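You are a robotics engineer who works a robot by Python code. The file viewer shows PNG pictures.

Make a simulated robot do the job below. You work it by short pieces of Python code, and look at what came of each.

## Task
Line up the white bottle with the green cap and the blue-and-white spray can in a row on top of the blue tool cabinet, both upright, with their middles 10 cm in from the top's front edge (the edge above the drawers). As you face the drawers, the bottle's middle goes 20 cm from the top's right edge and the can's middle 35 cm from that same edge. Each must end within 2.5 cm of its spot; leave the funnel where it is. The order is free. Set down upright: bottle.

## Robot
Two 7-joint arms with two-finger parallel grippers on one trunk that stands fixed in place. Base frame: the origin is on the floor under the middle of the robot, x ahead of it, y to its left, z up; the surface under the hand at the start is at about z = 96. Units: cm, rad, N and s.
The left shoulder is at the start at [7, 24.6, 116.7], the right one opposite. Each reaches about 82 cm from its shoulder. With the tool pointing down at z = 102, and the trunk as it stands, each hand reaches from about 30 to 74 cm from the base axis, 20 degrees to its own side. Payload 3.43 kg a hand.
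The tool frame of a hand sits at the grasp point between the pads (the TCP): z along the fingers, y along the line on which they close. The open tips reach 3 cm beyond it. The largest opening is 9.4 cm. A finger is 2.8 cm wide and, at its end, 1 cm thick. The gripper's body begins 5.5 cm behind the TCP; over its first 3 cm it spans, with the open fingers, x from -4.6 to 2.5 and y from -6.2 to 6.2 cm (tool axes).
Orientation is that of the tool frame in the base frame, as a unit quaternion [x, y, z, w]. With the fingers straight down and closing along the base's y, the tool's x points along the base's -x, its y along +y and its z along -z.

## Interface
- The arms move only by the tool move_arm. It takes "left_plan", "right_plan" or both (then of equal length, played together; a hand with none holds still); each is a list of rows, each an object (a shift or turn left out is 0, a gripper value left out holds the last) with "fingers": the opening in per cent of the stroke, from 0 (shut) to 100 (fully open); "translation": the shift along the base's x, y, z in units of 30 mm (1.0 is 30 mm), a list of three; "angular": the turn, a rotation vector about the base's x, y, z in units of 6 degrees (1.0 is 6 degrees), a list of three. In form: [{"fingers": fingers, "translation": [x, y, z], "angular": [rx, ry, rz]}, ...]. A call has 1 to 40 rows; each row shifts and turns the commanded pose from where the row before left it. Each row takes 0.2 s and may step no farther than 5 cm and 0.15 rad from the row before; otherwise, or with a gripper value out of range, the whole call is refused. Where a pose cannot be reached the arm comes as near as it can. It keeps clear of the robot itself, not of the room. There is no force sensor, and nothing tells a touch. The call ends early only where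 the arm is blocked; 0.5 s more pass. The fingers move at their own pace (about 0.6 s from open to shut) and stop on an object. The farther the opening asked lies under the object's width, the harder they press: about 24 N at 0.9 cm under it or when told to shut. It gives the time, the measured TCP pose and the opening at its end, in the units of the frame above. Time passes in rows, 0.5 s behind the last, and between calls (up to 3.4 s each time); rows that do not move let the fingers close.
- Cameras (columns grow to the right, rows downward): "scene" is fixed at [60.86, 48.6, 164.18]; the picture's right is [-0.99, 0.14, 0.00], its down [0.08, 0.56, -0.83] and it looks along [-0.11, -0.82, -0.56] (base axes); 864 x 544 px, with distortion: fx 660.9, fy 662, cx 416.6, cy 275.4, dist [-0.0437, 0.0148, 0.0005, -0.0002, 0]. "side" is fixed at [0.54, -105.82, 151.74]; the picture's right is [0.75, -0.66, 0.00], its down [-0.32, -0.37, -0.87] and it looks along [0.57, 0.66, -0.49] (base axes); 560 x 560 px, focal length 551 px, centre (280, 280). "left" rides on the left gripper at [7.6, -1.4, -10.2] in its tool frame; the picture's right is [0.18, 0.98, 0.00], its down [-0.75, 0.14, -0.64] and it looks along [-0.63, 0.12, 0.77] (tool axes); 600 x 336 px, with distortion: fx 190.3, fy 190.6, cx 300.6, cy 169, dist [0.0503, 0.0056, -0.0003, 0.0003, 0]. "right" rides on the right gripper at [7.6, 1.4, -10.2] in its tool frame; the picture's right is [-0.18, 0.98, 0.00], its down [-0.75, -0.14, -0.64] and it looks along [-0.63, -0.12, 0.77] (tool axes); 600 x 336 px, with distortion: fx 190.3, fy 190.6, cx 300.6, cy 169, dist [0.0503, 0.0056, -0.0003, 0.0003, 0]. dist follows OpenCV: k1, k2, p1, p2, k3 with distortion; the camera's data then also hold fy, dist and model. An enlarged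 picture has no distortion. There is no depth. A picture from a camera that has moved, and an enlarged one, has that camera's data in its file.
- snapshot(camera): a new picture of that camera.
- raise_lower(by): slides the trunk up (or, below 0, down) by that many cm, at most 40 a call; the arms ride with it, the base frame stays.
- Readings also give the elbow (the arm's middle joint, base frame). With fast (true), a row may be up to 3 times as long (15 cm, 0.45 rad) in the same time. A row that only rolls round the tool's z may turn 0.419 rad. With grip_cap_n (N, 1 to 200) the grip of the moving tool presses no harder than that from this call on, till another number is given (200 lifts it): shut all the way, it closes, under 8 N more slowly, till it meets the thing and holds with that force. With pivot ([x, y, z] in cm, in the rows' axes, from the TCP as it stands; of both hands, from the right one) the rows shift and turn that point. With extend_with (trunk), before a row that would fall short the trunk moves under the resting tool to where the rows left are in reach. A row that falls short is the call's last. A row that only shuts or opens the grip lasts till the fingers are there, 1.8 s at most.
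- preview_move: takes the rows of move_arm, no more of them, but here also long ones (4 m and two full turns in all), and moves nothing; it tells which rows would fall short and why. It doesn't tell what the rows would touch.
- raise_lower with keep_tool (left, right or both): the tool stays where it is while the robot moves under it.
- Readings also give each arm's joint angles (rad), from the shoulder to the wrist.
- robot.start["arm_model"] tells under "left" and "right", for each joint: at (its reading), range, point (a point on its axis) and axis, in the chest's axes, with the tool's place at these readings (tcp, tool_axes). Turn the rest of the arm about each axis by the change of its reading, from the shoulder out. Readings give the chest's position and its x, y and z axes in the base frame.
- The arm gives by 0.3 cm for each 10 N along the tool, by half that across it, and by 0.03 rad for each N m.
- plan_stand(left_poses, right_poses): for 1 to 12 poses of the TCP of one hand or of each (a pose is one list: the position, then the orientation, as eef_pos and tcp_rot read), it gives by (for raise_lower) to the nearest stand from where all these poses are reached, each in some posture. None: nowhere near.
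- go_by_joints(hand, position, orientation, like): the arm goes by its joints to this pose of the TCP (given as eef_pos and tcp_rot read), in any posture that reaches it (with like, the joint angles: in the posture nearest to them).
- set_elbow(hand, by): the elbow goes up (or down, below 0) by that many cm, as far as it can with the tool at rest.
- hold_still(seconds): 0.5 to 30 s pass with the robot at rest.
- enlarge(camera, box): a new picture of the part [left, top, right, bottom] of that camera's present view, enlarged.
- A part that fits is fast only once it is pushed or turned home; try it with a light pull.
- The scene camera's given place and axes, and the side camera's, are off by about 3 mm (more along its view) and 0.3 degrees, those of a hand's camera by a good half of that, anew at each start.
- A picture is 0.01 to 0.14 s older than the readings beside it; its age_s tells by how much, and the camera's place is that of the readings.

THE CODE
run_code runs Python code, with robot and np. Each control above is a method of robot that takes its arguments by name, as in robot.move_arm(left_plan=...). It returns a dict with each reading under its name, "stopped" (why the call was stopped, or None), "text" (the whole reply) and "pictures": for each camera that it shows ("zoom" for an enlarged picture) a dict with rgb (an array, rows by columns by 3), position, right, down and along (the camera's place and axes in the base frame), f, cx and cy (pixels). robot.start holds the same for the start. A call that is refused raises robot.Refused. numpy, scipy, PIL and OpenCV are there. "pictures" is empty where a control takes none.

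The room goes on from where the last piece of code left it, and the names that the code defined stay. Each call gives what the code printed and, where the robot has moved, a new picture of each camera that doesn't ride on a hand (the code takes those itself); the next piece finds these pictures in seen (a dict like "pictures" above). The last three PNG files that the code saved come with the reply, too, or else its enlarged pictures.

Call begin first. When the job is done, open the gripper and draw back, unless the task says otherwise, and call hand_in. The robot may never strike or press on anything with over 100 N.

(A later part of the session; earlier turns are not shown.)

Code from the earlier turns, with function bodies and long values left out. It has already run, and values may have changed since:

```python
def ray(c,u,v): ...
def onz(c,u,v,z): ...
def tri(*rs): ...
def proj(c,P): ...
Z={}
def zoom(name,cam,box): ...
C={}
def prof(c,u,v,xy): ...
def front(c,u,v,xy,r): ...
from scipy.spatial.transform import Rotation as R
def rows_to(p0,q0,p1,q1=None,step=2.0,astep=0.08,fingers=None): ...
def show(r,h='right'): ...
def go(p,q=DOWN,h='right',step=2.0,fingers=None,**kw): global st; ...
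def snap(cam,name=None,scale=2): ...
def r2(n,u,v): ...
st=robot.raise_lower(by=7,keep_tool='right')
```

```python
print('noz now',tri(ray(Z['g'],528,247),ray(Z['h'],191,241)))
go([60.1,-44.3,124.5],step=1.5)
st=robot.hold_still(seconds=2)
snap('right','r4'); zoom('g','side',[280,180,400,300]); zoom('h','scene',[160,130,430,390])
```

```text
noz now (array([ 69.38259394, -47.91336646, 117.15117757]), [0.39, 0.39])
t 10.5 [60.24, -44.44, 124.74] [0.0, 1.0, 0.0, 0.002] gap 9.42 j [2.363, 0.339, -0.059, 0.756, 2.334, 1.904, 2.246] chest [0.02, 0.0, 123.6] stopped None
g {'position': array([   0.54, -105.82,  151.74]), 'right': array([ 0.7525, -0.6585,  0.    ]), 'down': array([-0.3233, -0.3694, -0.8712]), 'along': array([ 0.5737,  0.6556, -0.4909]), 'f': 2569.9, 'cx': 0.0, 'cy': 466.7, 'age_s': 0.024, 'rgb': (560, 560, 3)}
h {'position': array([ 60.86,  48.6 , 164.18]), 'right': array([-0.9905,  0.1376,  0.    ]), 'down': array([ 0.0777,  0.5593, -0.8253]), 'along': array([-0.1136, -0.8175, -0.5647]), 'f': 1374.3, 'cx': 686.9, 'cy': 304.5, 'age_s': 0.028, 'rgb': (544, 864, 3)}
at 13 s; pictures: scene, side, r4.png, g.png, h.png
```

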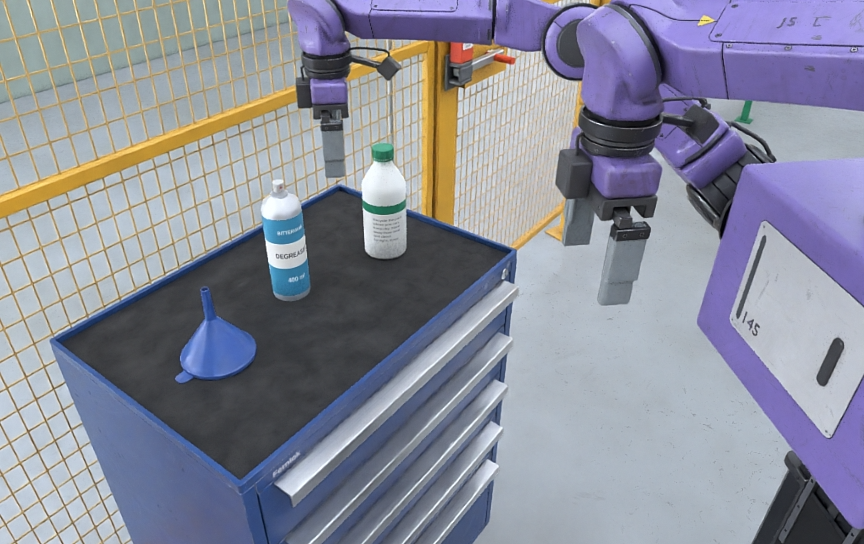

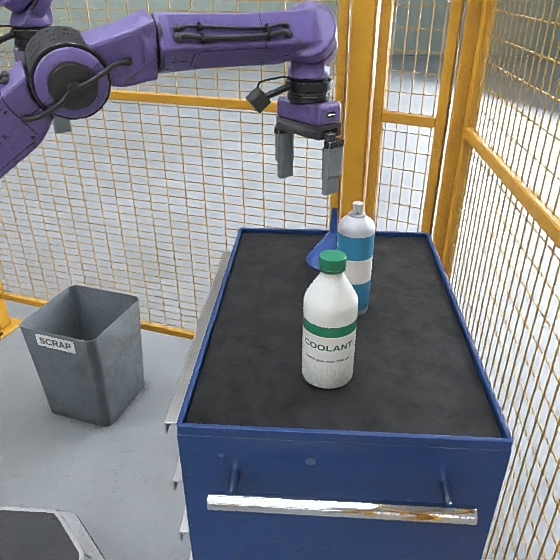

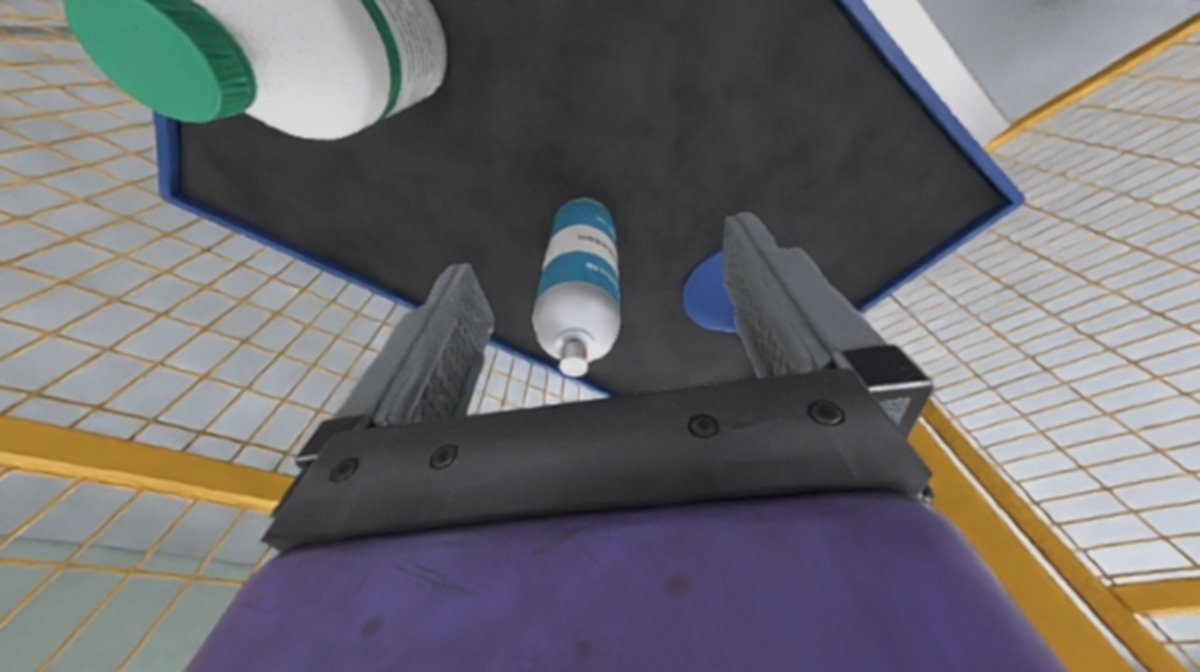

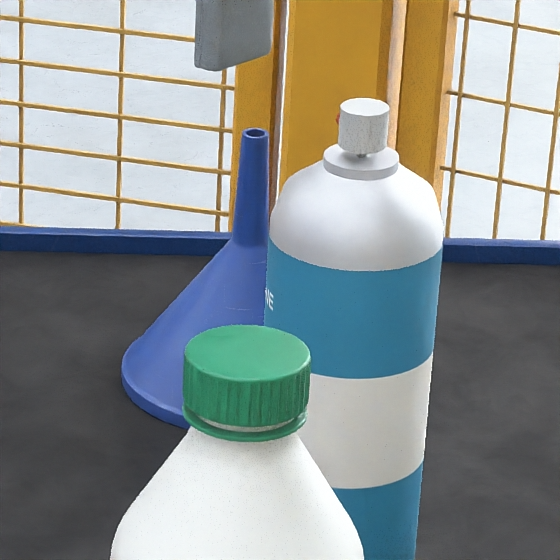

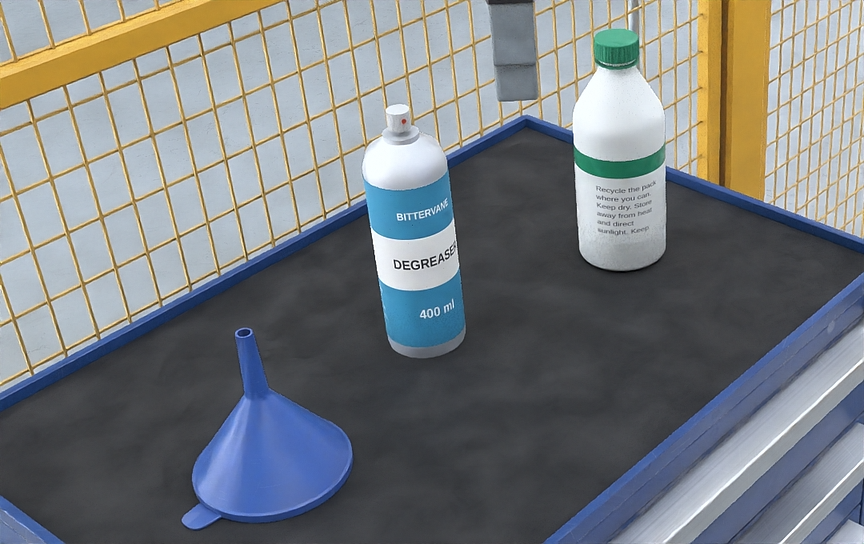

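```python
x,e=tri(ray(Z['g'],364.5,107),ray(Z['h'],398,110),r2('r4',573,366));print('noz',x,e);can=x[:2].copy()
print('cap',tri(ray(Z['g'],247,352),ray(Z['h'],616,38)),'fun',tri(ray(Z['g'],255,132),ray(Z['h'],244,332)))
def ori(az,th):
    az,th=np.radians(az),np.radians(th)
    z=np.array([np.cos(th)*np.cos(az),np.cos(th)*np.sin(az),-np.sin(th)]);y=np.array([-np.sin(az),np.cos(az),0]);x=np.cross(y,z)
    return R.from_matrix(np.c_[x,y,z]).as_quat(),z
e1=np.array([.7071,.7071]);e2=np.array([.7071,-.7071]);FR=np.array([27.0,-54.2])
TB=FR+20*e1+10*e2;TC=FR+35*e1+10*e2;print(TB,TC)
for th in [30,40]:
    q,z=ori(-20,th);G=np.r_[can,109.5];T=np.r_[TC,109.5];up=np.array([0,0,3])
    way=[(st['right_eef_pos'],st['right_tcp_rot']),([58,-43.7,124],q),(G-11*z,q),(G,q),(G+up,q),(T+up,q),(T,q),(T-10*z,q)]
    rows=[]
    for (p0,q0),(p1,q1) in zip(way,way[1:]): rows+=rows_to(p0,q0,p1,q1,step=4.5,astep=0.14)
    print(th,len(rows),robot.preview_move(right_plan=rows)['text'])
```

```text
noz [ 69.29075352 -47.96073274 117.10283814] [0.32, 0.44, 0.13]
cap (array([ 51.62722778, -59.09872487, 117.18952286]), [0.37, 0.37]) fun (array([ 80.35732519, -32.37673329, 108.50933765]), [0.38, 0.38])
[ 48.213 -47.129] [ 58.8195 -36.5225]
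30 23 right hand would fall short: row 7, 8, 9, 11, 17, 18, 19, 21, 23 (row 7: joint 5, 7 at its end (1 is at the shoulder); short by 0.3 cm and 0.14 rad; another posture of the arm reaches the last pose; with extend_with the robot looks for a place from which the rows are in reach)
40 21 right hand would fall short: row 6, 7, 8, 14, 15, 16, 17, 19 (row 6: joint 5, 7 at its end (1 is at the shoulder); short by 0.2 cm and 0.07 rad; another posture of the arm reaches the last pose; with extend_with the robot looks for a place from which the rows are in reach)
at 13 s; pictures: scene, side
```

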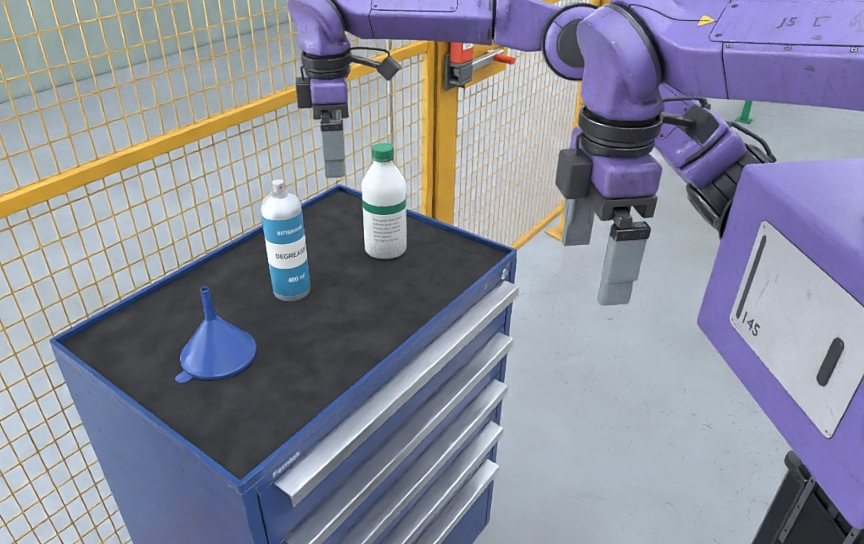

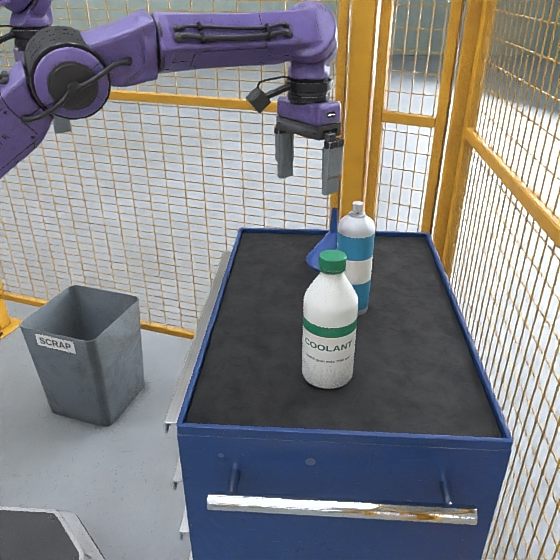

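```python
from scipy.optimize import least_squares
M=robot.start['arm_model']['right']
AT=np.array(M['at']);RG=np.array(M['range']);PT=np.array(M['point']);AX=np.array(M['axis']);AX/=np.linalg.norm(AX,axis=1)[:,None]
def fk(j,h):
    Rm=np.eye(3);t=np.zeros(3);pts=[]
    for i in range(7):
        pts.append(Rm@PT[i]+t+[0,0,h])
        Ri=R.from_rotvec(AX[i]*(j[i]-AT[i])).as_matrix()
        t=Rm@(PT[i]-Ri@PT[i])+t;Rm=Rm@Ri
    return Rm@np.array(M['tcp'])+t+[0,0,h],Rm@np.array(M['tool_axes']).T,pts
print(fk(st['right_joint angles'],st['chest position'][2])[:2],st['right_eef_pos'])
def ik(p,q,h,j0,w=0.05):
    Rq=R.from_quat(q);j0=np.clip(j0,RG[:,0]+.051,RG[:,1]-.051)
    def f(j):
        P,Rm,_=fk(j,h);return np.r_[P-p,30*(R.from_matrix(Rm)*Rq.inv()).as_rotvec(),w*(j-j0)]
    s=least_squares(f,j0,bounds=(RG[:,0]+.05,RG[:,1]-.05));return s.x,np.linalg.norm(s.fun[:6])
for h in [123.6,114,106]:
  for th in [25,35,50,65,90]:
    q,z=ori(-20,th);G=np.r_[can,110];T=np.r_[TC,110];j=np.array(st['right_joint angles'])
    out=[]
    for p in [G-9*z,G,T,T-9*z]:
        j,e=ik(p,q,h,j);out.append((j.round(1).tolist(),round(e,1)))
    print(h,th,out)
```

```text
(array([ 60.18430854, -44.28968592, 124.768629  ]), array([[-9.99995872e-01,  1.61438209e-03,  3.52402375e-03],
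       [ 1.61372906e-03,  9.99998685e-01, -1.89952828e-04],
       [-3.52432578e-03, -1.84003981e-04, -9.99997153e-01]])) [60.25, -44.3, 124.61]
123.6 25 [([2.8, 0.7, -0.2, 1.8, 2.8, -0.3, 3.0], np.float64(7.7)), ([2.3, 0.8, 0.1, 1.4, 2.8, -0.2, 3.0], np.float64(6.4)), ([2.8, 0.8, -0.2, 2.0, 2.8, -0.5, 3.0], np.float64(11.5)), ([2.9, 0.8, -0.4, 2.2, 2.8, -0.7, 3.0], np.float64(13.2))]
123.6 35 [([2.7, 0.6, -0.2, 1.7, 2.8, 0.1, 3.0], np.float64(6.9)), ([2.3, 0.6, 0.0, 1.3, 2.8, 0.1, 3.0], np.float64(5.8)), ([2.8, 0.7, -0.2, 1.9, 2.8, -0.2, 3.0], np.float64(11.3)), ([2.9, 0.5, -0.3, 2.1, 2.8, -0.1, 3.0], np.float64(13.0))]
123.6 50 [([2.6, 0.4, -0.2, 1.4, 2.8, 0.5, 3.0], np.float64(3.9)), ([2.3, 0.5, -0.1, 1.1, 2.8, 0.5, 3.0], np.float64(3.4)), ([2.7, 0.4, -0.2, 1.8, 2.8, 0.3, 3.0], np.float64(9.5)), ([2.9, 0.3, -0.2, 1.9, 2.8, 0.5, 3.0], np.float64(9.5))]
123.6 65 [([2.4, 0.3, -0.2, 1.1, 2.7, 1.0, 3.0], np.float64(0.0)), ([2.2, 0.4, -0.1, 0.9, 2.8, 0.9, 3.0], np.float64(0.0)), ([2.6, 0.3, -0.2, 1.6, 2.8, 0.7, 3.0], np.float64(6.2)), ([2.8, 0.2, -0.2, 1.7, 2.8, 0.9, 3.0], np.float64(5.1))]
123.6 90 [([1.9, 0.3, -0.2, 0.2, 2.6, 2.0, 2.5], np.float64(4.6)), ([1.8, 0.3, -0.1, 0.2, 2.6, 1.8, 2.6], np.float64(3.4)), ([2.4, 0.2, -0.2, 1.3, 2.8, 1.3, 2.9], np.float64(0.0)), ([2.5, 0.1, -0.2, 1.2, 2.7, 1.5, 2.8], np.float64(0.0))]
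114 25 [([2.9, 0.6, -0.3, 1.7, 2.8, -0.0, 3.0], np.float64(7.3)), ([2.5, 0.6, -0.0, 1.4, 2.8, -0.0, 3.0], np.float64(6.2)), ([2.9, 0.6, -0.2, 1.9, 2.8, -0.2, 3.0], np.float64(11.7)), ([2.9, 0.5, -0.2, 1.9, 2.8, -0.1, 3.0], np.float64(16.3))]
114 35 [([2.9, 0.4, -0.2, 1.6, 2.8, 0.3, 3.0], np.float64(5.7)), ([2.5, 0.5, -0.1, 1.3, 2.8, 0.3, 3.0], np.float64(5.0)), ([2.9, 0.4, -0.2, 1.8, 2.8, 0.2, 3.0], np.float64(10.5)), ([2.9, 0.2, -0.2, 1.7, 2.8, 0.5, 3.0], np.float64(13.9))]
114 50 [([2.7, 0.3, -0.2, 1.3, 2.8, 0.7, 3.0], np.float64(1.8)), ([2.4, 0.3, -0.2, 1.1, 2.8, 0.7, 3.0], np.float64(1.9)), ([2.8, 0.3, -0.2, 1.7, 2.8, 0.6, 3.0], np.float64(7.7)), ([2.9, 0.1, -0.2, 1.6, 2.8, 0.9, 3.0], np.float64(8.2))]
114 65 [([2.5, 0.4, -0.1, 0.9, 2.5, 1.3, 2.9], np.float64(0.0)), ([2.3, 0.4, 0.0, 0.8, 2.5, 1.2, 2.9], np.float64(0.0)), ([2.7, 0.1, -0.2, 1.5, 2.8, 0.9, 3.0], np.float64(3.9)), ([2.9, 0.0, -0.2, 1.6, 2.8, 1.1, 3.0], np.float64(2.0))]
114 90 [([2.1, 0.3, -0.2, 0.2, 2.4, 2.1, 2.4], np.float64(6.9)), ([1.9, 0.4, 0.1, 0.2, 2.2, 2.0, 2.5], np.float64(4.7)), ([2.5, 0.3, 0.1, 1.2, 2.4, 1.6, 3.0], np.float64(0.0)), ([2.5, 0.3, 0.0, 0.9, 2.3, 1.9, 2.8], np.float64(0.0))]
106 25 [([2.9, 0.4, -0.2, 1.6, 2.8, 0.3, 3.0], np.float64(6.7)), ([2.7, 0.5, -0.1, 1.3, 2.8, 0.2, 3.0], np.float64(5.5)), ([2.9, 0.4, -0.2, 1.7, 2.8, 0.2, 3.0], np.float64(11.7)), ([2.9, 0.2, -0.2, 1.6, 2.8, 0.6, 3.0], np.float64(16.9))]
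106 35 [([2.9, 0.3, -0.3, 1.5, 2.8, 0.5, 3.0], np.float64(4.1)), ([2.6, 0.4, -0.1, 1.2, 2.8, 0.5, 3.0], np.float64(3.7)), ([2.9, 0.3, -0.2, 1.6, 2.8, 0.5, 3.0], np.float64(9.6)), ([2.9, 0.0, -0.2, 1.5, 2.8, 0.9, 3.0], np.float64(13.2))]
106 50 [([2.7, 0.2, -0.3, 1.2, 2.8, 0.9, 3.0], np.float64(0.0)), ([2.5, 0.3, -0.2, 1.0, 2.8, 0.9, 3.0], np.float64(0.1)), ([2.9, 0.1, -0.2, 1.6, 2.8, 0.8, 3.0], np.float64(5.6)), ([2.9, -0.0, -0.2, 1.4, 2.8, 1.1, 3.0], np.float64(6.9))]
106 65 [([2.4, 0.3, -0.0, 0.5, 2.4, 1.7, 2.7], np.float64(0.0)), ([2.2, 0.3, 0.0, 0.4, 2.5, 1.5, 2.7], np.float64(0.0)), ([2.8, 0.1, -0.2, 1.4, 2.8, 1.1, 3.0], np.float64(1.3)), ([2.9, -0.0, -0.3, 1.4, 2.8, 1.3, 2.9], np.float64(0.9))]
106 90 [([2.2, 0.3, -0.2, 0.2, 2.4, 2.2, 2.3], np.float64(9.6)), ([2.0, 0.3, -0.0, 0.2, 2.3, 2.1, 2.4], np.float64(6.6)), ([2.5, 0.2, 0.0, 1.0, 2.3, 1.9, 2.8], np.float64(0.0)), ([2.4, 0.2, -0.1, 0.5, 2.1, 2.4, 2.4], np.float64(0.0))]
at 13 s; pictures: none, as the robot has not moved
```

```python
rng=np.random.default_rng(0)
def marg(j): return np.min(np.minimum(j-RG[:,0],RG[:,1]-j))
h=123.6
for roll in [0,180]:
  for th in [20,30,45]:
    q,z=ori(-20,th);q=(R.from_quat(q)*R.from_euler('z',roll,degrees=True)).as_quat()
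    G=np.r_[can,109];T=np.r_[TC,109];seenj=[]
    for j5,j6,j7 in [(0,-1,0),(0,1,0),(2,1,-1),(-2,1,1),(2,-1,0),(-2,-1,0),(1,-1,1.5),(-1,1,-1.5)]:
        j=np.array([2.3,0.4,-0.3,1.2,j5,j6,j7]);js=[];ok=True
        for p in [G-9*z,G,(G+T)/2,T,T-9*z]:
            j,e=ik(p,q,h,j);js.append(j);ok&=e<0.2
        if ok and not any(np.abs(js[0]-s).max()<0.4 for s in seenj):
            seenj.append(js[0]);print(roll,th,[x.round(1).tolist() for x in (js[0],js[1],js[3],js[4])],round(min(map(marg,js)),2),fk(js[1],h)[2][3].round(0))
```

```text
0 20 [[2.5, 0.2, -0.3, 1.9, -0.2, 0.8, -0.2], [2.3, 0.3, -0.2, 1.5, -0.2, 0.6, -0.1], [2.5, -0.0, -0.2, 2.1, -0.0, 0.9, -0.2], [2.7, -0.1, -0.1, 2.4, -0.0, 1.0, -0.2]] 0.09 [ 30. -33. 139.]
0 20 [[2.6, 0.8, -0.0, 1.9, -0.0, 0.8, -1.0], [2.3, 0.7, 0.2, 1.5, 0.0, 0.6, -0.9], [2.5, 0.6, 0.1, 2.1, -0.0, 1.1, -0.9], [2.8, 0.6, 0.0, 2.4, -0.0, 1.2, -1.0]] 0.09 [ 26. -43. 136.]
0 20 [[2.2, -0.3, -0.7, 1.9, -0.5, 0.8, 0.7], [2.0, -0.2, -0.7, 1.5, -0.4, 0.7, 0.7], [2.4, -0.4, -0.4, 2.1, -0.1, 0.9, 0.2], [2.7, -0.4, -0.2, 2.4, -0.1, 1.0, 0.1]] 0.05 [ 34. -22. 135.]
0 30 [[2.6, 0.2, -0.3, 1.9, -0.1, 0.4, -0.1], [2.3, 0.3, -0.2, 1.5, -0.1, 0.3, -0.1], [2.6, -0.0, -0.2, 2.1, 0.0, 0.6, -0.1], [2.9, -0.1, -0.2, 2.4, 0.1, 0.6, -0.1]] 0.11 [ 29. -33. 140.]
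0 30 [[2.7, 0.7, -0.0, 1.9, 0.5, 0.6, -1.3], [2.3, 0.7, 0.1, 1.5, 0.5, 0.4, -1.2], [2.6, 0.6, 0.1, 2.1, 0.3, 0.9, -1.1], [2.9, 0.6, 0.0, 2.4, 0.4, 0.9, -1.1]] 0.06 [ 26. -42. 137.]
0 30 [[2.3, -0.3, -0.7, 1.9, -0.8, 0.6, 1.0], [2.1, -0.1, -0.7, 1.5, -0.8, 0.5, 1.1], [2.5, -0.4, -0.4, 2.1, -0.3, 0.6, 0.5], [2.8, -0.4, -0.2, 2.4, -0.2, 0.6, 0.3]] 0.05 [ 33. -23. 136.]
0 30 [[2.7, 0.4, -0.2, 1.9, 0.2, 0.4, -0.7], [2.3, 0.5, -0.1, 1.5, 0.3, 0.3, -0.6], [2.6, 0.3, -0.1, 2.1, 0.2, 0.7, -0.6], [2.9, 0.2, -0.1, 2.4, 0.3, 0.7, -0.7]] 0.07 [ 28. -37. 139.]
0 30 [[2.5, -0.0, -0.4, 1.9, -0.5, 0.4, 0.5], [2.2, 0.1, -0.4, 1.5, -0.5, 0.3, 0.5], [2.5, -0.3, -0.4, 2.1, -0.3, 0.6, 0.5], [2.8, -0.4, -0.2, 2.4, -0.2, 0.6, 0.3]] 0.05 [ 31. -29. 139.]
0 45 [[2.6, 0.2, -0.3, 1.6, 0.0, -0.2, 0.0], [2.3, 0.3, -0.2, 1.3, 0.0, -0.2, 0.0], [2.6, -0.0, -0.2, 2.0, 0.1, 0.1, 0.1], [2.9, -0.1, -0.2, 2.2, 0.1, 0.0, 0.1]] 0.05 [ 30. -33. 140.]
0 45 [[2.7, 0.6, -0.0, 1.6, 1.7, 0.4, -2.3], [2.3, 0.6, 0.1, 1.3, 1.8, 0.4, -2.4], [2.6, 0.6, 0.1, 2.0, 1.0, 0.6, -1.6], [2.9, 0.9, 0.2, 2.2, 0.9, 1.0, -1.9]] 0.05 [ 27. -40. 138.]
0 45 [[2.4, -0.2, -0.7, 1.6, -1.8, 0.5, 1.9], [2.1, -0.1, -0.7, 1.3, -1.8, 0.5, 2.0], [2.5, -0.4, -0.4, 2.0, -1.1, 0.3, 1.4], [2.9, -0.2, -0.2, 2.2, -1.2, 0.1, 1.5]] 0.05 [ 33. -24. 137.]
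0 45 [[2.3, -0.3, -0.8, 1.6, 1.7, -0.6, -0.9], [2.1, -0.1, -0.8, 1.3, 1.7, -0.6, -0.8], [2.5, -0.4, -0.4, 2.0, 2.2, -0.3, -1.5], [2.8, -0.4, -0.3, 2.2, 1.8, -0.2, -1.3]] 0.05 [ 34. -23. 135.]
0 45 [[2.7, 0.6, 0.0, 1.6, -1.3, -0.5, 1.2], [2.3, 0.6, 0.2, 1.3, -1.3, -0.4, 1.0], [2.6, 0.7, 0.2, 2.0, -1.9, -0.7, 1.9], [2.9, 0.9, 0.2, 2.2, -1.7, -1.0, 1.8]] 0.05 [ 27. -41. 137.]
180 20 [[2.6, 0.7, -0.1, 1.9, -2.8, -0.8, -0.5], [2.3, 0.7, 0.1, 1.5, -2.8, -0.6, -0.5], [2.5, 0.7, 0.1, 2.1, -2.6, -1.1, -0.4], [2.8, 0.7, 0.0, 2.4, -2.5, -1.3, -0.4]] 0.05 [ 26. -43. 136.]
180 20 [[2.5, 1.3, 0.4, 1.9, 0.0, 0.9, 1.5], [2.1, 1.0, 0.6, 1.5, 0.1, 0.7, 1.7], [2.3, 1.1, 0.5, 2.1, -0.1, 1.2, 1.6], [2.6, 1.3, 0.4, 2.4, -0.2, 1.5, 1.4]] 0.09 [ 23. -48. 130.]
180 20 [[2.6, 0.8, 0.0, 1.9, -0.0, 0.8, 2.1], [2.3, 0.7, 0.2, 1.5, 0.0, 0.6, 2.2], [2.5, 0.7, 0.1, 2.1, -0.0, 1.1, 2.1], [2.8, 0.6, 0.0, 2.4, -0.0, 1.3, 2.1]] 0.09 [ 25. -44. 135.]
180 30 [[2.3, -0.3, -0.7, 1.9, -0.8, 0.6, -2.1], [2.1, -0.2, -0.7, 1.5, -0.8, 0.5, -2.0], [2.5, -0.4, -0.4, 2.1, -0.3, 0.6, -2.7], [2.8, -0.4, -0.2, 2.4, -0.2, 0.6, -2.8]] 0.05 [ 33. -22. 136.]
180 30 [[2.5, 1.2, 0.4, 1.9, 0.5, 0.9, 1.2], [2.2, 1.0, 0.6, 1.5, 0.6, 0.6, 1.4], [2.4, 1.1, 0.5, 2.1, 0.2, 1.1, 1.5], [2.7, 1.3, 0.4, 2.4, 0.2, 1.4, 1.3]] 0.14 [ 23. -47. 131.]
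180 30 [[2.6, 0.3, -0.2, 1.9, -2.8, -0.4, -0.3], [2.3, 0.4, -0.1, 1.5, -2.8, -0.3, -0.3], [2.6, 0.2, -0.1, 2.1, -2.6, -0.7, -0.2], [2.9, 0.2, -0.1, 2.4, -2.5, -0.7, -0.2]] 0.05 [ 28. -36. 140.]
180 30 [[2.7, 0.6, -0.1, 1.9, 0.4, 0.5, 2.0], [2.3, 0.6, 0.1, 1.5, 0.5, 0.4, 2.1], [2.6, 0.6, 0.1, 2.1, 0.3, 0.8, 2.1], [2.9, 0.5, -0.0, 2.4, 0.4, 0.9, 2.1]] 0.06 [ 26. -41. 138.]
180 45 [[2.7, 0.6, 0.0, 1.6, -1.3, -0.5, -2.0], [2.3, 0.6, 0.2, 1.3, -1.2, -0.4, -2.1], [2.6, 0.6, 0.1, 2.0, -1.9, -0.7, -1.2], [2.9, 0.9, 0.2, 2.2, -1.7, -1.0, -1.4]] 0.05 [ 27. -41. 137.]
180 45 [[2.5, 1.0, 0.5, 1.6, 1.1, 0.9, 0.8], [2.2, 0.9, 0.6, 1.3, 1.2, 0.7, 0.7], [2.4, 1.0, 0.5, 2.0, 0.7, 1.0, 1.2], [2.8, 1.1, 0.4, 2.2, 0.8, 1.3, 1.0]] 0.2 [ 25. -46. 132.]
180 45 [[2.6, 0.2, -0.3, 1.6, 2.8, 0.2, 0.2], [2.3, 0.3, -0.2, 1.3, 2.8, 0.2, 0.2], [2.6, -0.1, -0.3, 2.0, 2.8, -0.1, 0.7], [2.9, -0.1, -0.2, 2.2, 2.8, -0.0, 0.6]] 0.05 [ 29. -34. 140.]
180 45 [[2.6, 0.1, -0.3, 1.6, -2.8, 0.2, -0.4], [2.3, 0.2, -0.3, 1.3, -2.8, 0.2, -0.4], [2.6, 0.0, -0.2, 2.0, -2.6, -0.2, -0.2], [2.9, -0.1, -0.2, 2.2, -2.7, -0.0, -0.2]] 0.05 [ 30. -32. 140.]
180 45 [[2.5, -0.1, -0.5, 1.6, 1.3, -0.4, 2.3], [2.2, 0.0, -0.5, 1.3, 1.3, -0.4, 2.3], [2.6, 0.2, -0.1, 2.0, 0.9, 0.3, 2.2], [2.9, -0.1, -0.2, 2.2, 0.8, 0.0, 2.6]] 0.05 [ 32. -27. 138.]
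180 45 [[2.3, -0.3, -0.8, 1.6, -1.7, 0.6, -1.2], [2.1, -0.1, -0.8, 1.3, -1.7, 0.6, -1.1], [2.5, -0.4, -0.4, 2.0, -1.1, 0.3, -1.7], [2.9, -0.2, -0.2, 2.2, -1.2, 0.1, -1.7]] 0.05 [ 34. -23. 135.]
at 13 s; pictures: none, as the robot has not moved
```

```python
go([45,-38,133],step=2.5)
qS,zS=ori(-20,24)
P=np.array([52,-39,133.])
j,e=ik(P,qS,st['chest position'][2],np.array([2.6,0.3,-0.3,1.8,-0.15,0.5,-0.3]));print(j.round(2),e)
j0=np.array(st['right_joint angles'])
for s in np.linspace(0,1,7): print(fk(j0+(j-j0)*s,st['chest position'][2])[0].round(0))
```

```text
t 14.7 [44.82, -37.66, 132.99] [0.001, 1.0, 0.0, 0.003] gap 9.42 j [2.965, -0.105, -0.478, 1.539, 2.756, 1.798, 2.108] chest [0.03, 0.11, 123.66] stopped None
[ 2.92 -0.35 -0.61  2.04 -1.35  0.49  1.38] 5.531901394399704
[ 45. -38. 133.]
[ 40. -51. 137.]
[ 41. -56. 147.]
[ 48. -53. 154.]
[ 56. -46. 152.]
[ 59. -42. 142.]
[ 56. -42. 131.]
at 15 s; pictures: scene, side
```

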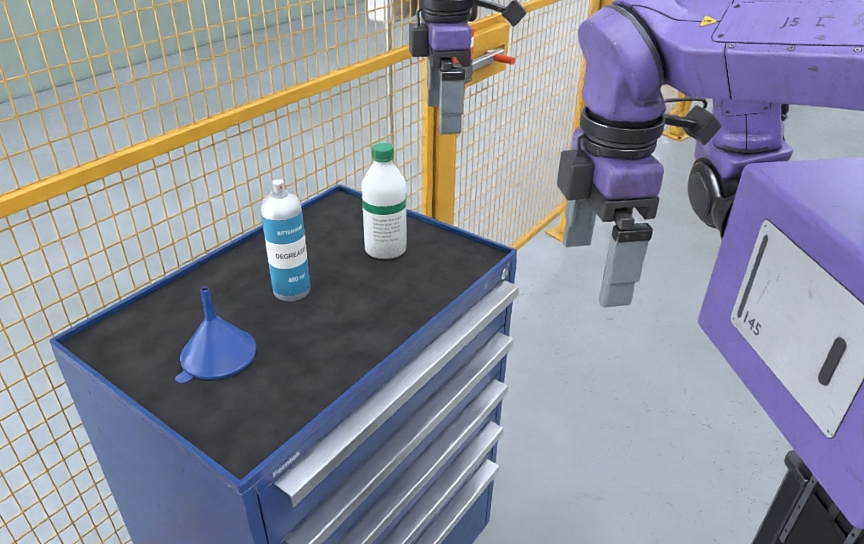

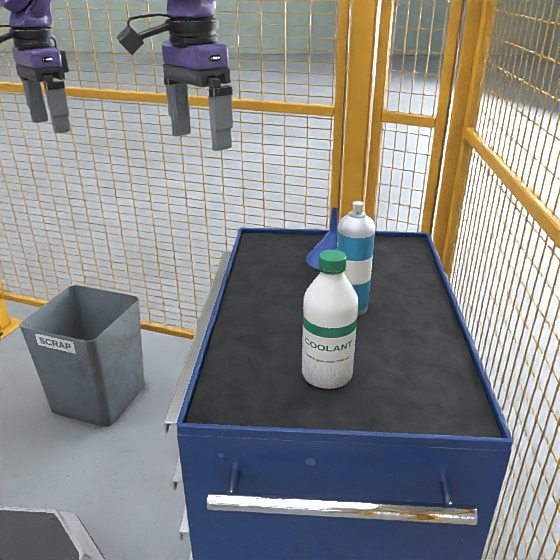

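```python
P=np.array([59,-42,127.])
j,e=ik(P,qS,st['chest position'][2],np.array([2.7,0.3,-0.3,1.8,-0.15,0.5,-0.3]));print(j.round(2),e)
for s in np.linspace(0,1,7): print(fk(j0+(j-j0)*s,st['chest position'][2])[0].round(0))
if e<0.3:
    try:
        st=robot.go_by_joints(hand='right',position=P.tolist(),orientation=qS.tolist(),like=j.tolist());show(st);print(st['text'])
    except robot.Refused as ex: print('refused',ex)
```

```text
[ 2.92 -0.06 -0.37  1.99 -0.34  0.23  0.34] 0.00105913259418128
[ 45. -38. 133.]
[ 43. -48. 134.]
[ 44. -55. 138.]
[ 50. -56. 142.]
[ 57. -52. 142.]
[ 60. -46. 136.]
[ 59. -42. 127.]
t 18.7 [58.94, -41.95, 126.98] [0.149, 0.826, -0.096, 0.535] gap 9.42 j [2.92, -0.056, -0.365, 1.993, -0.3, 0.23, 0.302] chest [0.07, 0.12, 123.71] stopped None
clock: 18.7
left_eef_pos: [35.85, -2.76, 130.42]
left_tcp_rot: [0.001, 1.0, 0.0, 0.0]
left_finger_gap: 9.38
left_joint angles: [2.962, 0.017, 0.864, 1.634, 0.36, -1.684, 1.391]
left_elbow: [14.35, 23.12, 151.89]
right_eef_pos: [58.94, -41.95, 126.98]
right_tcp_rot: [0.149, 0.826, -0.096, 0.535]
right_finger_gap: 9.42
right_joint angles: [2.92, -0.056, -0.365, 1.993, -0.3, 0.23, 0.302]
right_elbow: [16.16, -24.05, 151.56]
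trunk travel left (down, up): [-81.7, 2.3]
chest position: [0.07, 0.12, 123.71]
chest axes: [[1.0, 0.0, -0.0001], [0.0, 1.0, 0.0001], [0.0001, -0.0001, 1.0]]
at 19 s; pictures: scene, side
```

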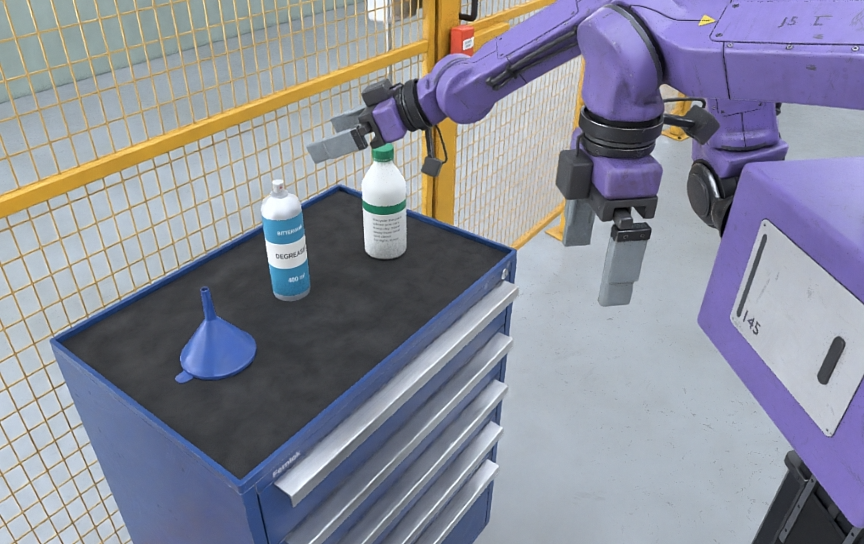

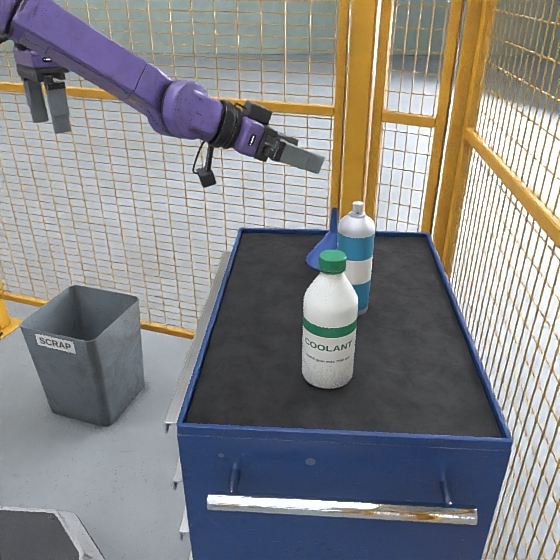

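```python
dS=zS[:2]/np.linalg.norm(zS[:2])
G=np.r_[can-0.2*dS,108.3];T=np.r_[TC-0.2*dS,108.3]
way=[st['right_eef_pos'],G-10*zS,G,G+up,T+up,T,T-9*zS,T-9*zS+[0,0,12]]
rows=[]
for p0,p1 in zip(way,way[1:]): rows+=rows_to(p0,qS,p1,None,step=3)
print(robot.preview_move(right_plan=rows)['text'])
go(G-10*zS,qS,step=1.8)
c=snap('right','r5');print(proj(c,np.r_[can,96.2])*2,proj(c,np.r_[can,108])*2)
```

```text
right hand would fall short: row 23, 24 (row 23: the arm would meet the robot's body; short by 2.9 cm and 0.0 rad; another posture of the arm reaches the last pose; with extend_with the robot looks for a place from which the rows are in reach)
t 21.1 [60.6, -44.9, 112.28] [0.144, 0.826, -0.092, 0.537] gap 9.42 j [2.501, 0.007, -0.419, 1.95, -0.356, 0.67, 0.202] chest [0.02, 0.05, 123.75] stopped None
[558.04765506 -91.72894006] [604.31648892 203.08928558]
at 21 s; pictures: scene, side, r5.png
```

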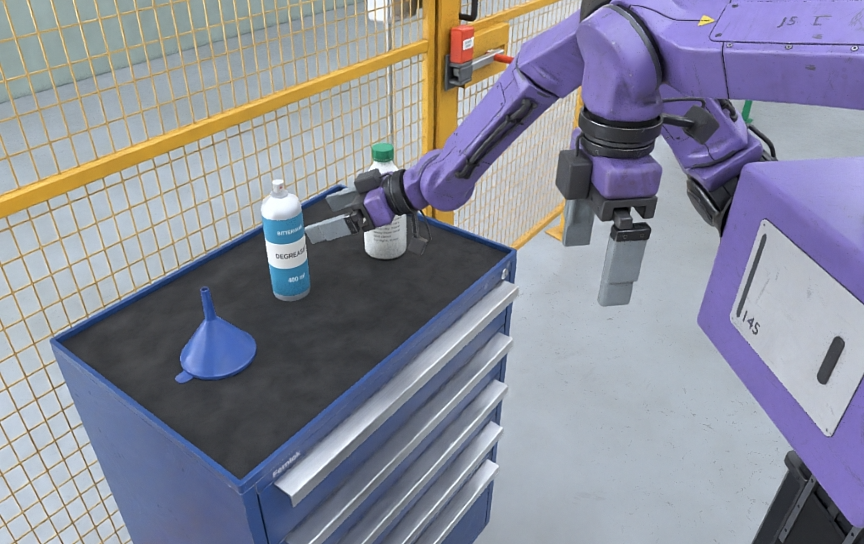

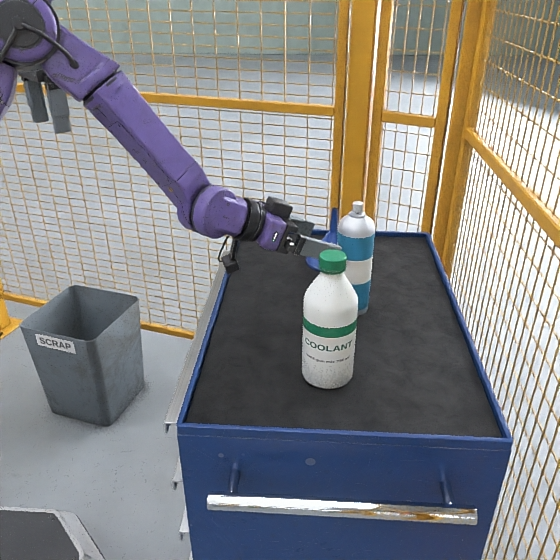

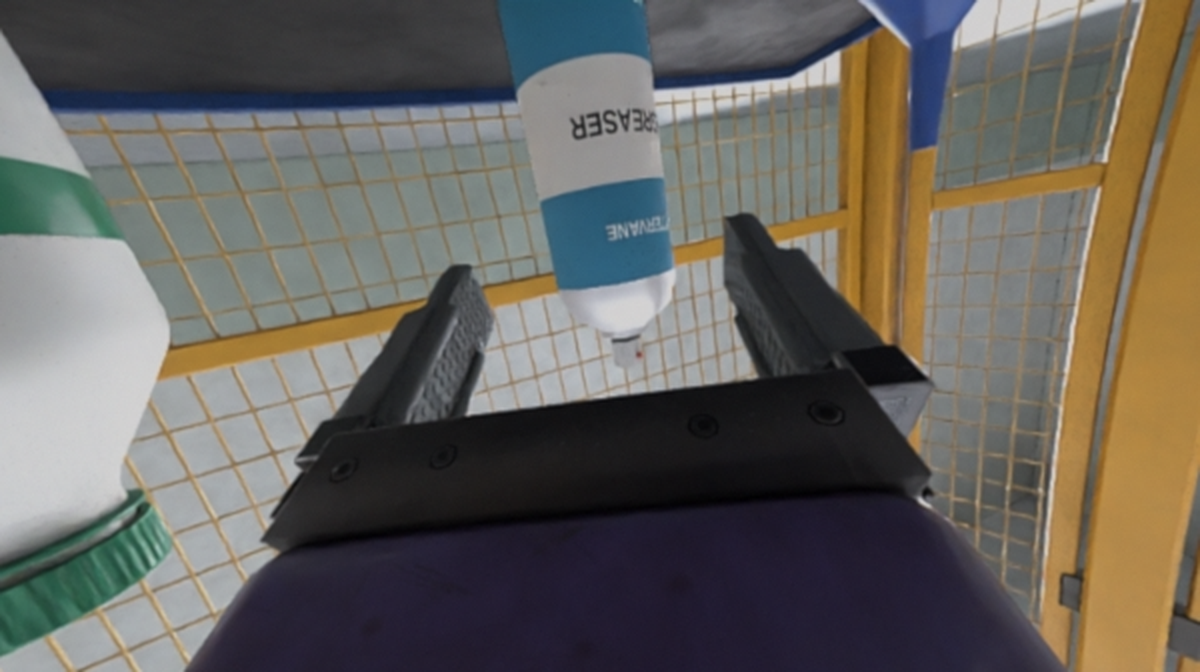

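```python
go(G-3*zS,qS,step=1.2)
go(G,qS,step=0.7)
snap('right','r6');zoom('g','side',[270,180,400,310]); zoom('h','scene',[220,150,420,310])
```

```text
t 22.8 [66.51, -46.84, 109.65] [0.144, 0.826, -0.097, 0.537] gap 9.42 j [2.307, 0.079, -0.398, 1.66, -0.316, 0.572, 0.225] chest [-0.0, 0.06, 123.75] stopped None
t 24.4 [69.09, -47.8, 108.3] [0.145, 0.826, -0.092, 0.537] gap 9.42 j [2.218, 0.126, -0.375, 1.513, -0.309, 0.517, 0.244] chest [0.01, 0.05, 123.75] stopped None
g {'position': array([   0.54, -105.82,  151.74]), 'right': array([ 0.7525, -0.6585,  0.    ]), 'down': array([-0.3233, -0.3694, -0.8712]), 'along': array([ 0.5737,  0.6556, -0.4909]), 'f': 2372.2, 'cx': 43.1, 'cy': 430.8, 'age_s': 0.039, 'rgb': (560, 560, 3)}
h {'position': array([ 60.86,  48.6 , 164.18]), 'right': array([-0.9905,  0.1376,  0.    ]), 'down': array([ 0.0777,  0.5593, -0.8253]), 'along': array([-0.1136, -0.8175, -0.5647]), 'f': 2240.3, 'cx': 761.1, 'cy': 426.5, 'age_s': 0.043, 'rgb': (544, 864, 3)}
at 24 s; pictures: scene, side, r6.png, g.png, h.png
```

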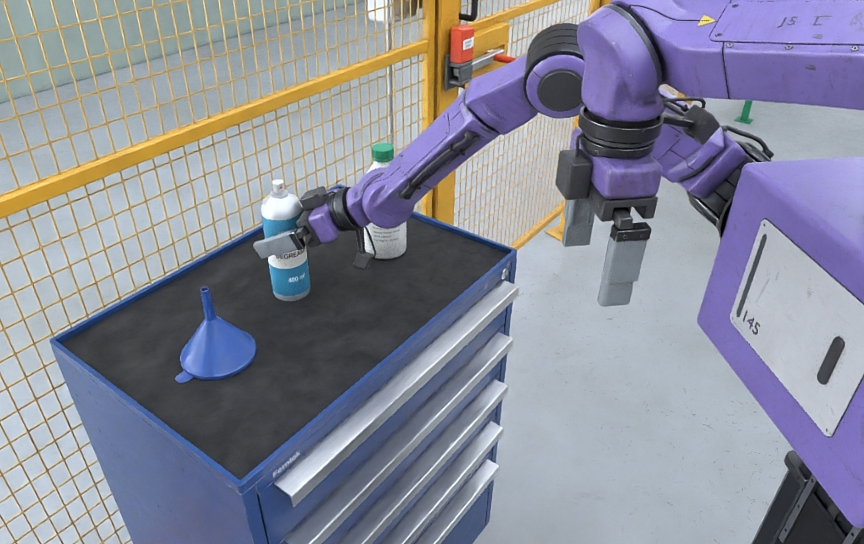

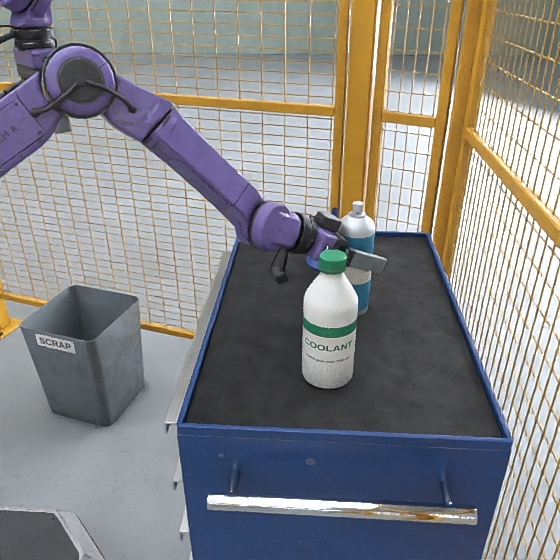

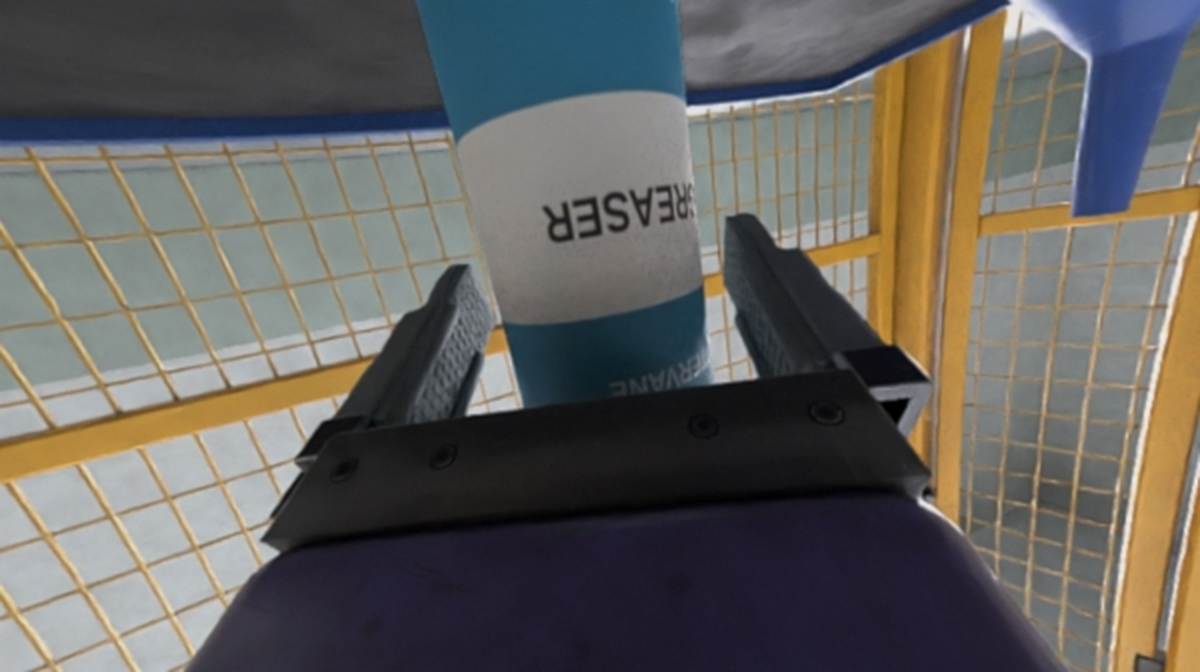

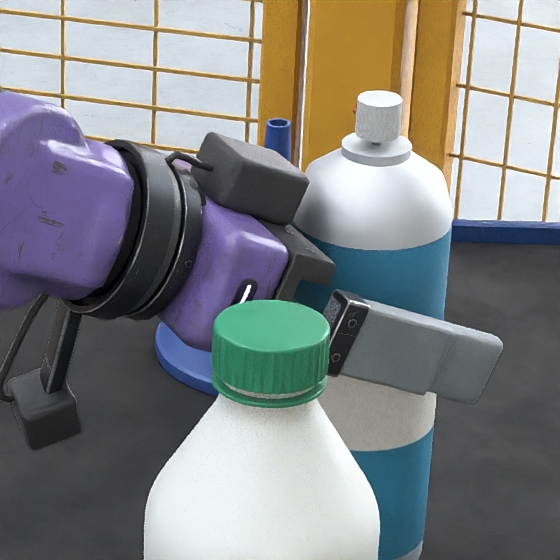

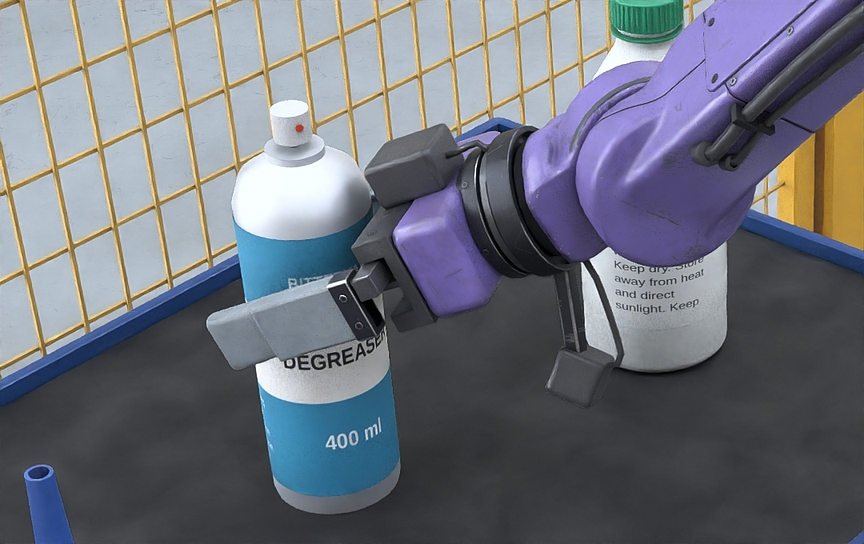

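```python
def grip(vals,h='right',**kw):
    global st
    st=robot.move_arm(**{h+'_plan':[{'fingers':float(v)} for v in vals]},**kw);show(st,h)
grip([88,78,70,62,50,30,0,0])
Gc=np.array(st['right_eef_pos'])
if 5.8<st['right_finger_gap']<6.9:
    go(G+[0,0,3],qS,step=0.8)
zoom('g','side',[270,180,400,330]); zoom('h','scene',[220,150,420,310])
```

```text
t 26.3 [69.22, -47.82, 108.39] [0.145, 0.826, -0.094, 0.536] gap 6.85 j [2.217, 0.126, -0.375, 1.51, -0.307, 0.511, 0.244] chest [-0.0, 0.07, 123.75] stopped None
t 28.2 [69.03, -47.98, 111.12] [0.145, 0.827, -0.092, 0.536] gap 6.85 j [2.297, 0.129, -0.374, 1.538, -0.325, 0.459, 0.255] chest [0.07, 0.0, 123.75] stopped None
g {'position': array([   0.54, -105.82,  151.74]), 'right': array([ 0.7525, -0.6585,  0.    ]), 'down': array([-0.3233, -0.3694, -0.8712]), 'along': array([ 0.5737,  0.6556, -0.4909]), 'f': 2055.9, 'cx': 74.7, 'cy': 373.3, 'age_s': 0.049, 'rgb': (560, 560, 3)}
h {'position': array([ 60.86,  48.6 , 164.18]), 'right': array([-0.9905,  0.1376,  0.    ]), 'down': array([ 0.0777,  0.5593, -0.8253]), 'along': array([-0.1136, -0.8175, -0.5647]), 'f': 2240.3, 'cx': 761.1, 'cy': 426.5, 'age_s': 0.019, 'rgb': (544, 864, 3)}
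at 28 s; pictures: scene, side, g.png, h.png
```

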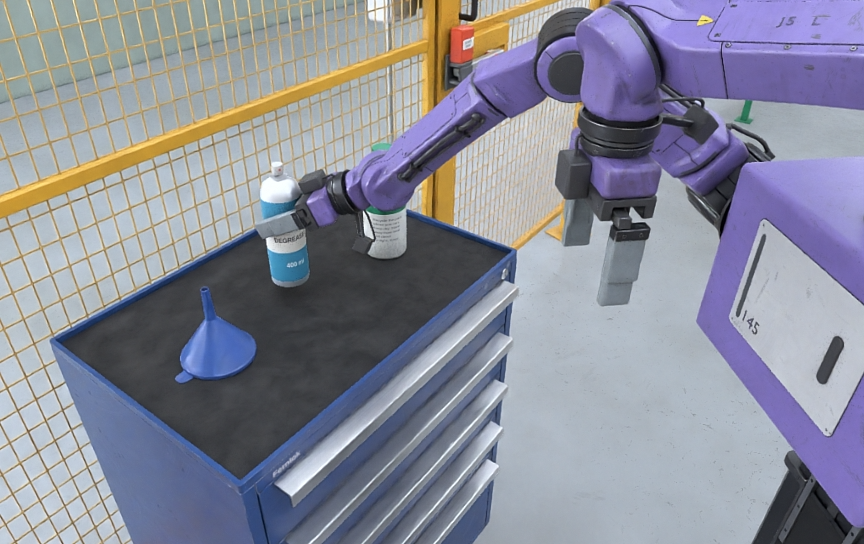

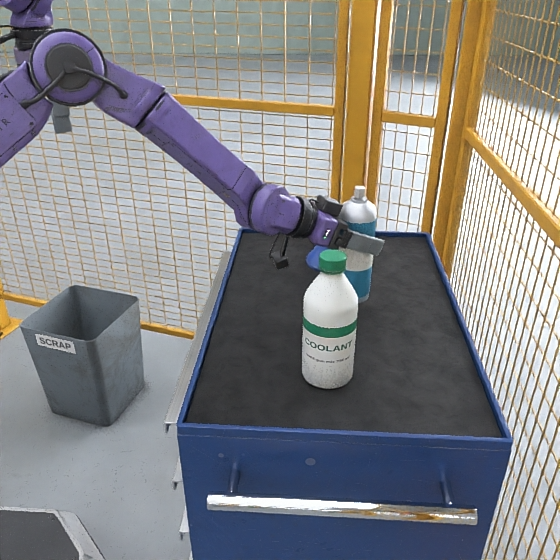

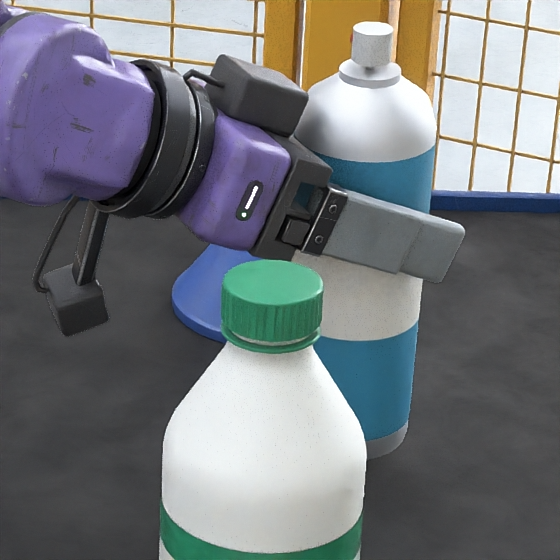

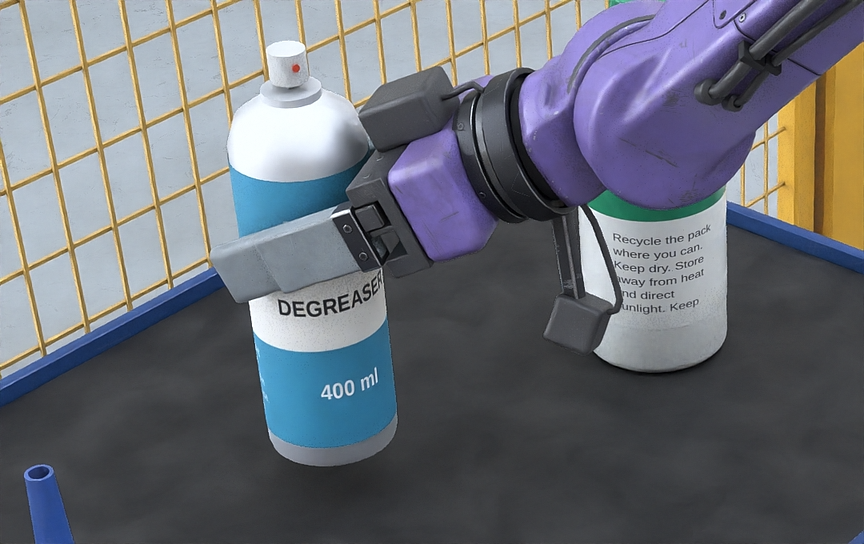

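```python
print('noz',tri(ray(Z['g'],373,29),ray(Z['h'],286,49)),st['right_eef_pos'])
go(T+[0,0,2.5],qS,step=1.2)
go(T+[0,0,0.8],qS,step=0.5)
zoom('g','side',[200,190,350,350]); zoom('h','scene',[250,190,430,360])
```

```text
noz (array([ 69.20191209, -48.20731174, 120.02463392]), [0.41, 0.41]) [69.03, -47.98, 111.12]
t 31.3 [58.64, -36.22, 111.04] [0.146, 0.826, -0.099, 0.535] gap 6.85 j [2.541, -0.223, -0.274, 2.115, -0.052, 0.723, 0.105] chest [0.06, 0.06, 123.75] stopped None
t 32.6 [58.54, -36.67, 109.06] [0.145, 0.824, -0.092, 0.54] gap 6.85 j [2.494, -0.147, -0.25, 2.101, -0.061, 0.805, 0.016] chest [0.07, 0.0, 123.75] stopped None
g {'position': array([   0.54, -105.82,  151.74]), 'right': array([ 0.7525, -0.6585,  0.    ]), 'down': array([-0.3233, -0.3694, -0.8712]), 'along': array([ 0.5737,  0.6556, -0.4909]), 'f': 1927.4, 'cx': 297.5, 'cy': 315.0, 'age_s': 0.028, 'rgb': (560, 560, 3)}
h {'position': array([ 60.86,  48.6 , 164.18]), 'right': array([-0.9905,  0.1376,  0.    ]), 'down': array([ 0.0777,  0.5593, -0.8253]), 'along': array([-0.1136, -0.8175, -0.5647]), 'f': 2111.7, 'cx': 677.6, 'cy': 273.3, 'age_s': 0.031, 'rgb': (544, 864, 3)}
at 33 s; pictures: scene, side, g.png, h.png
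```

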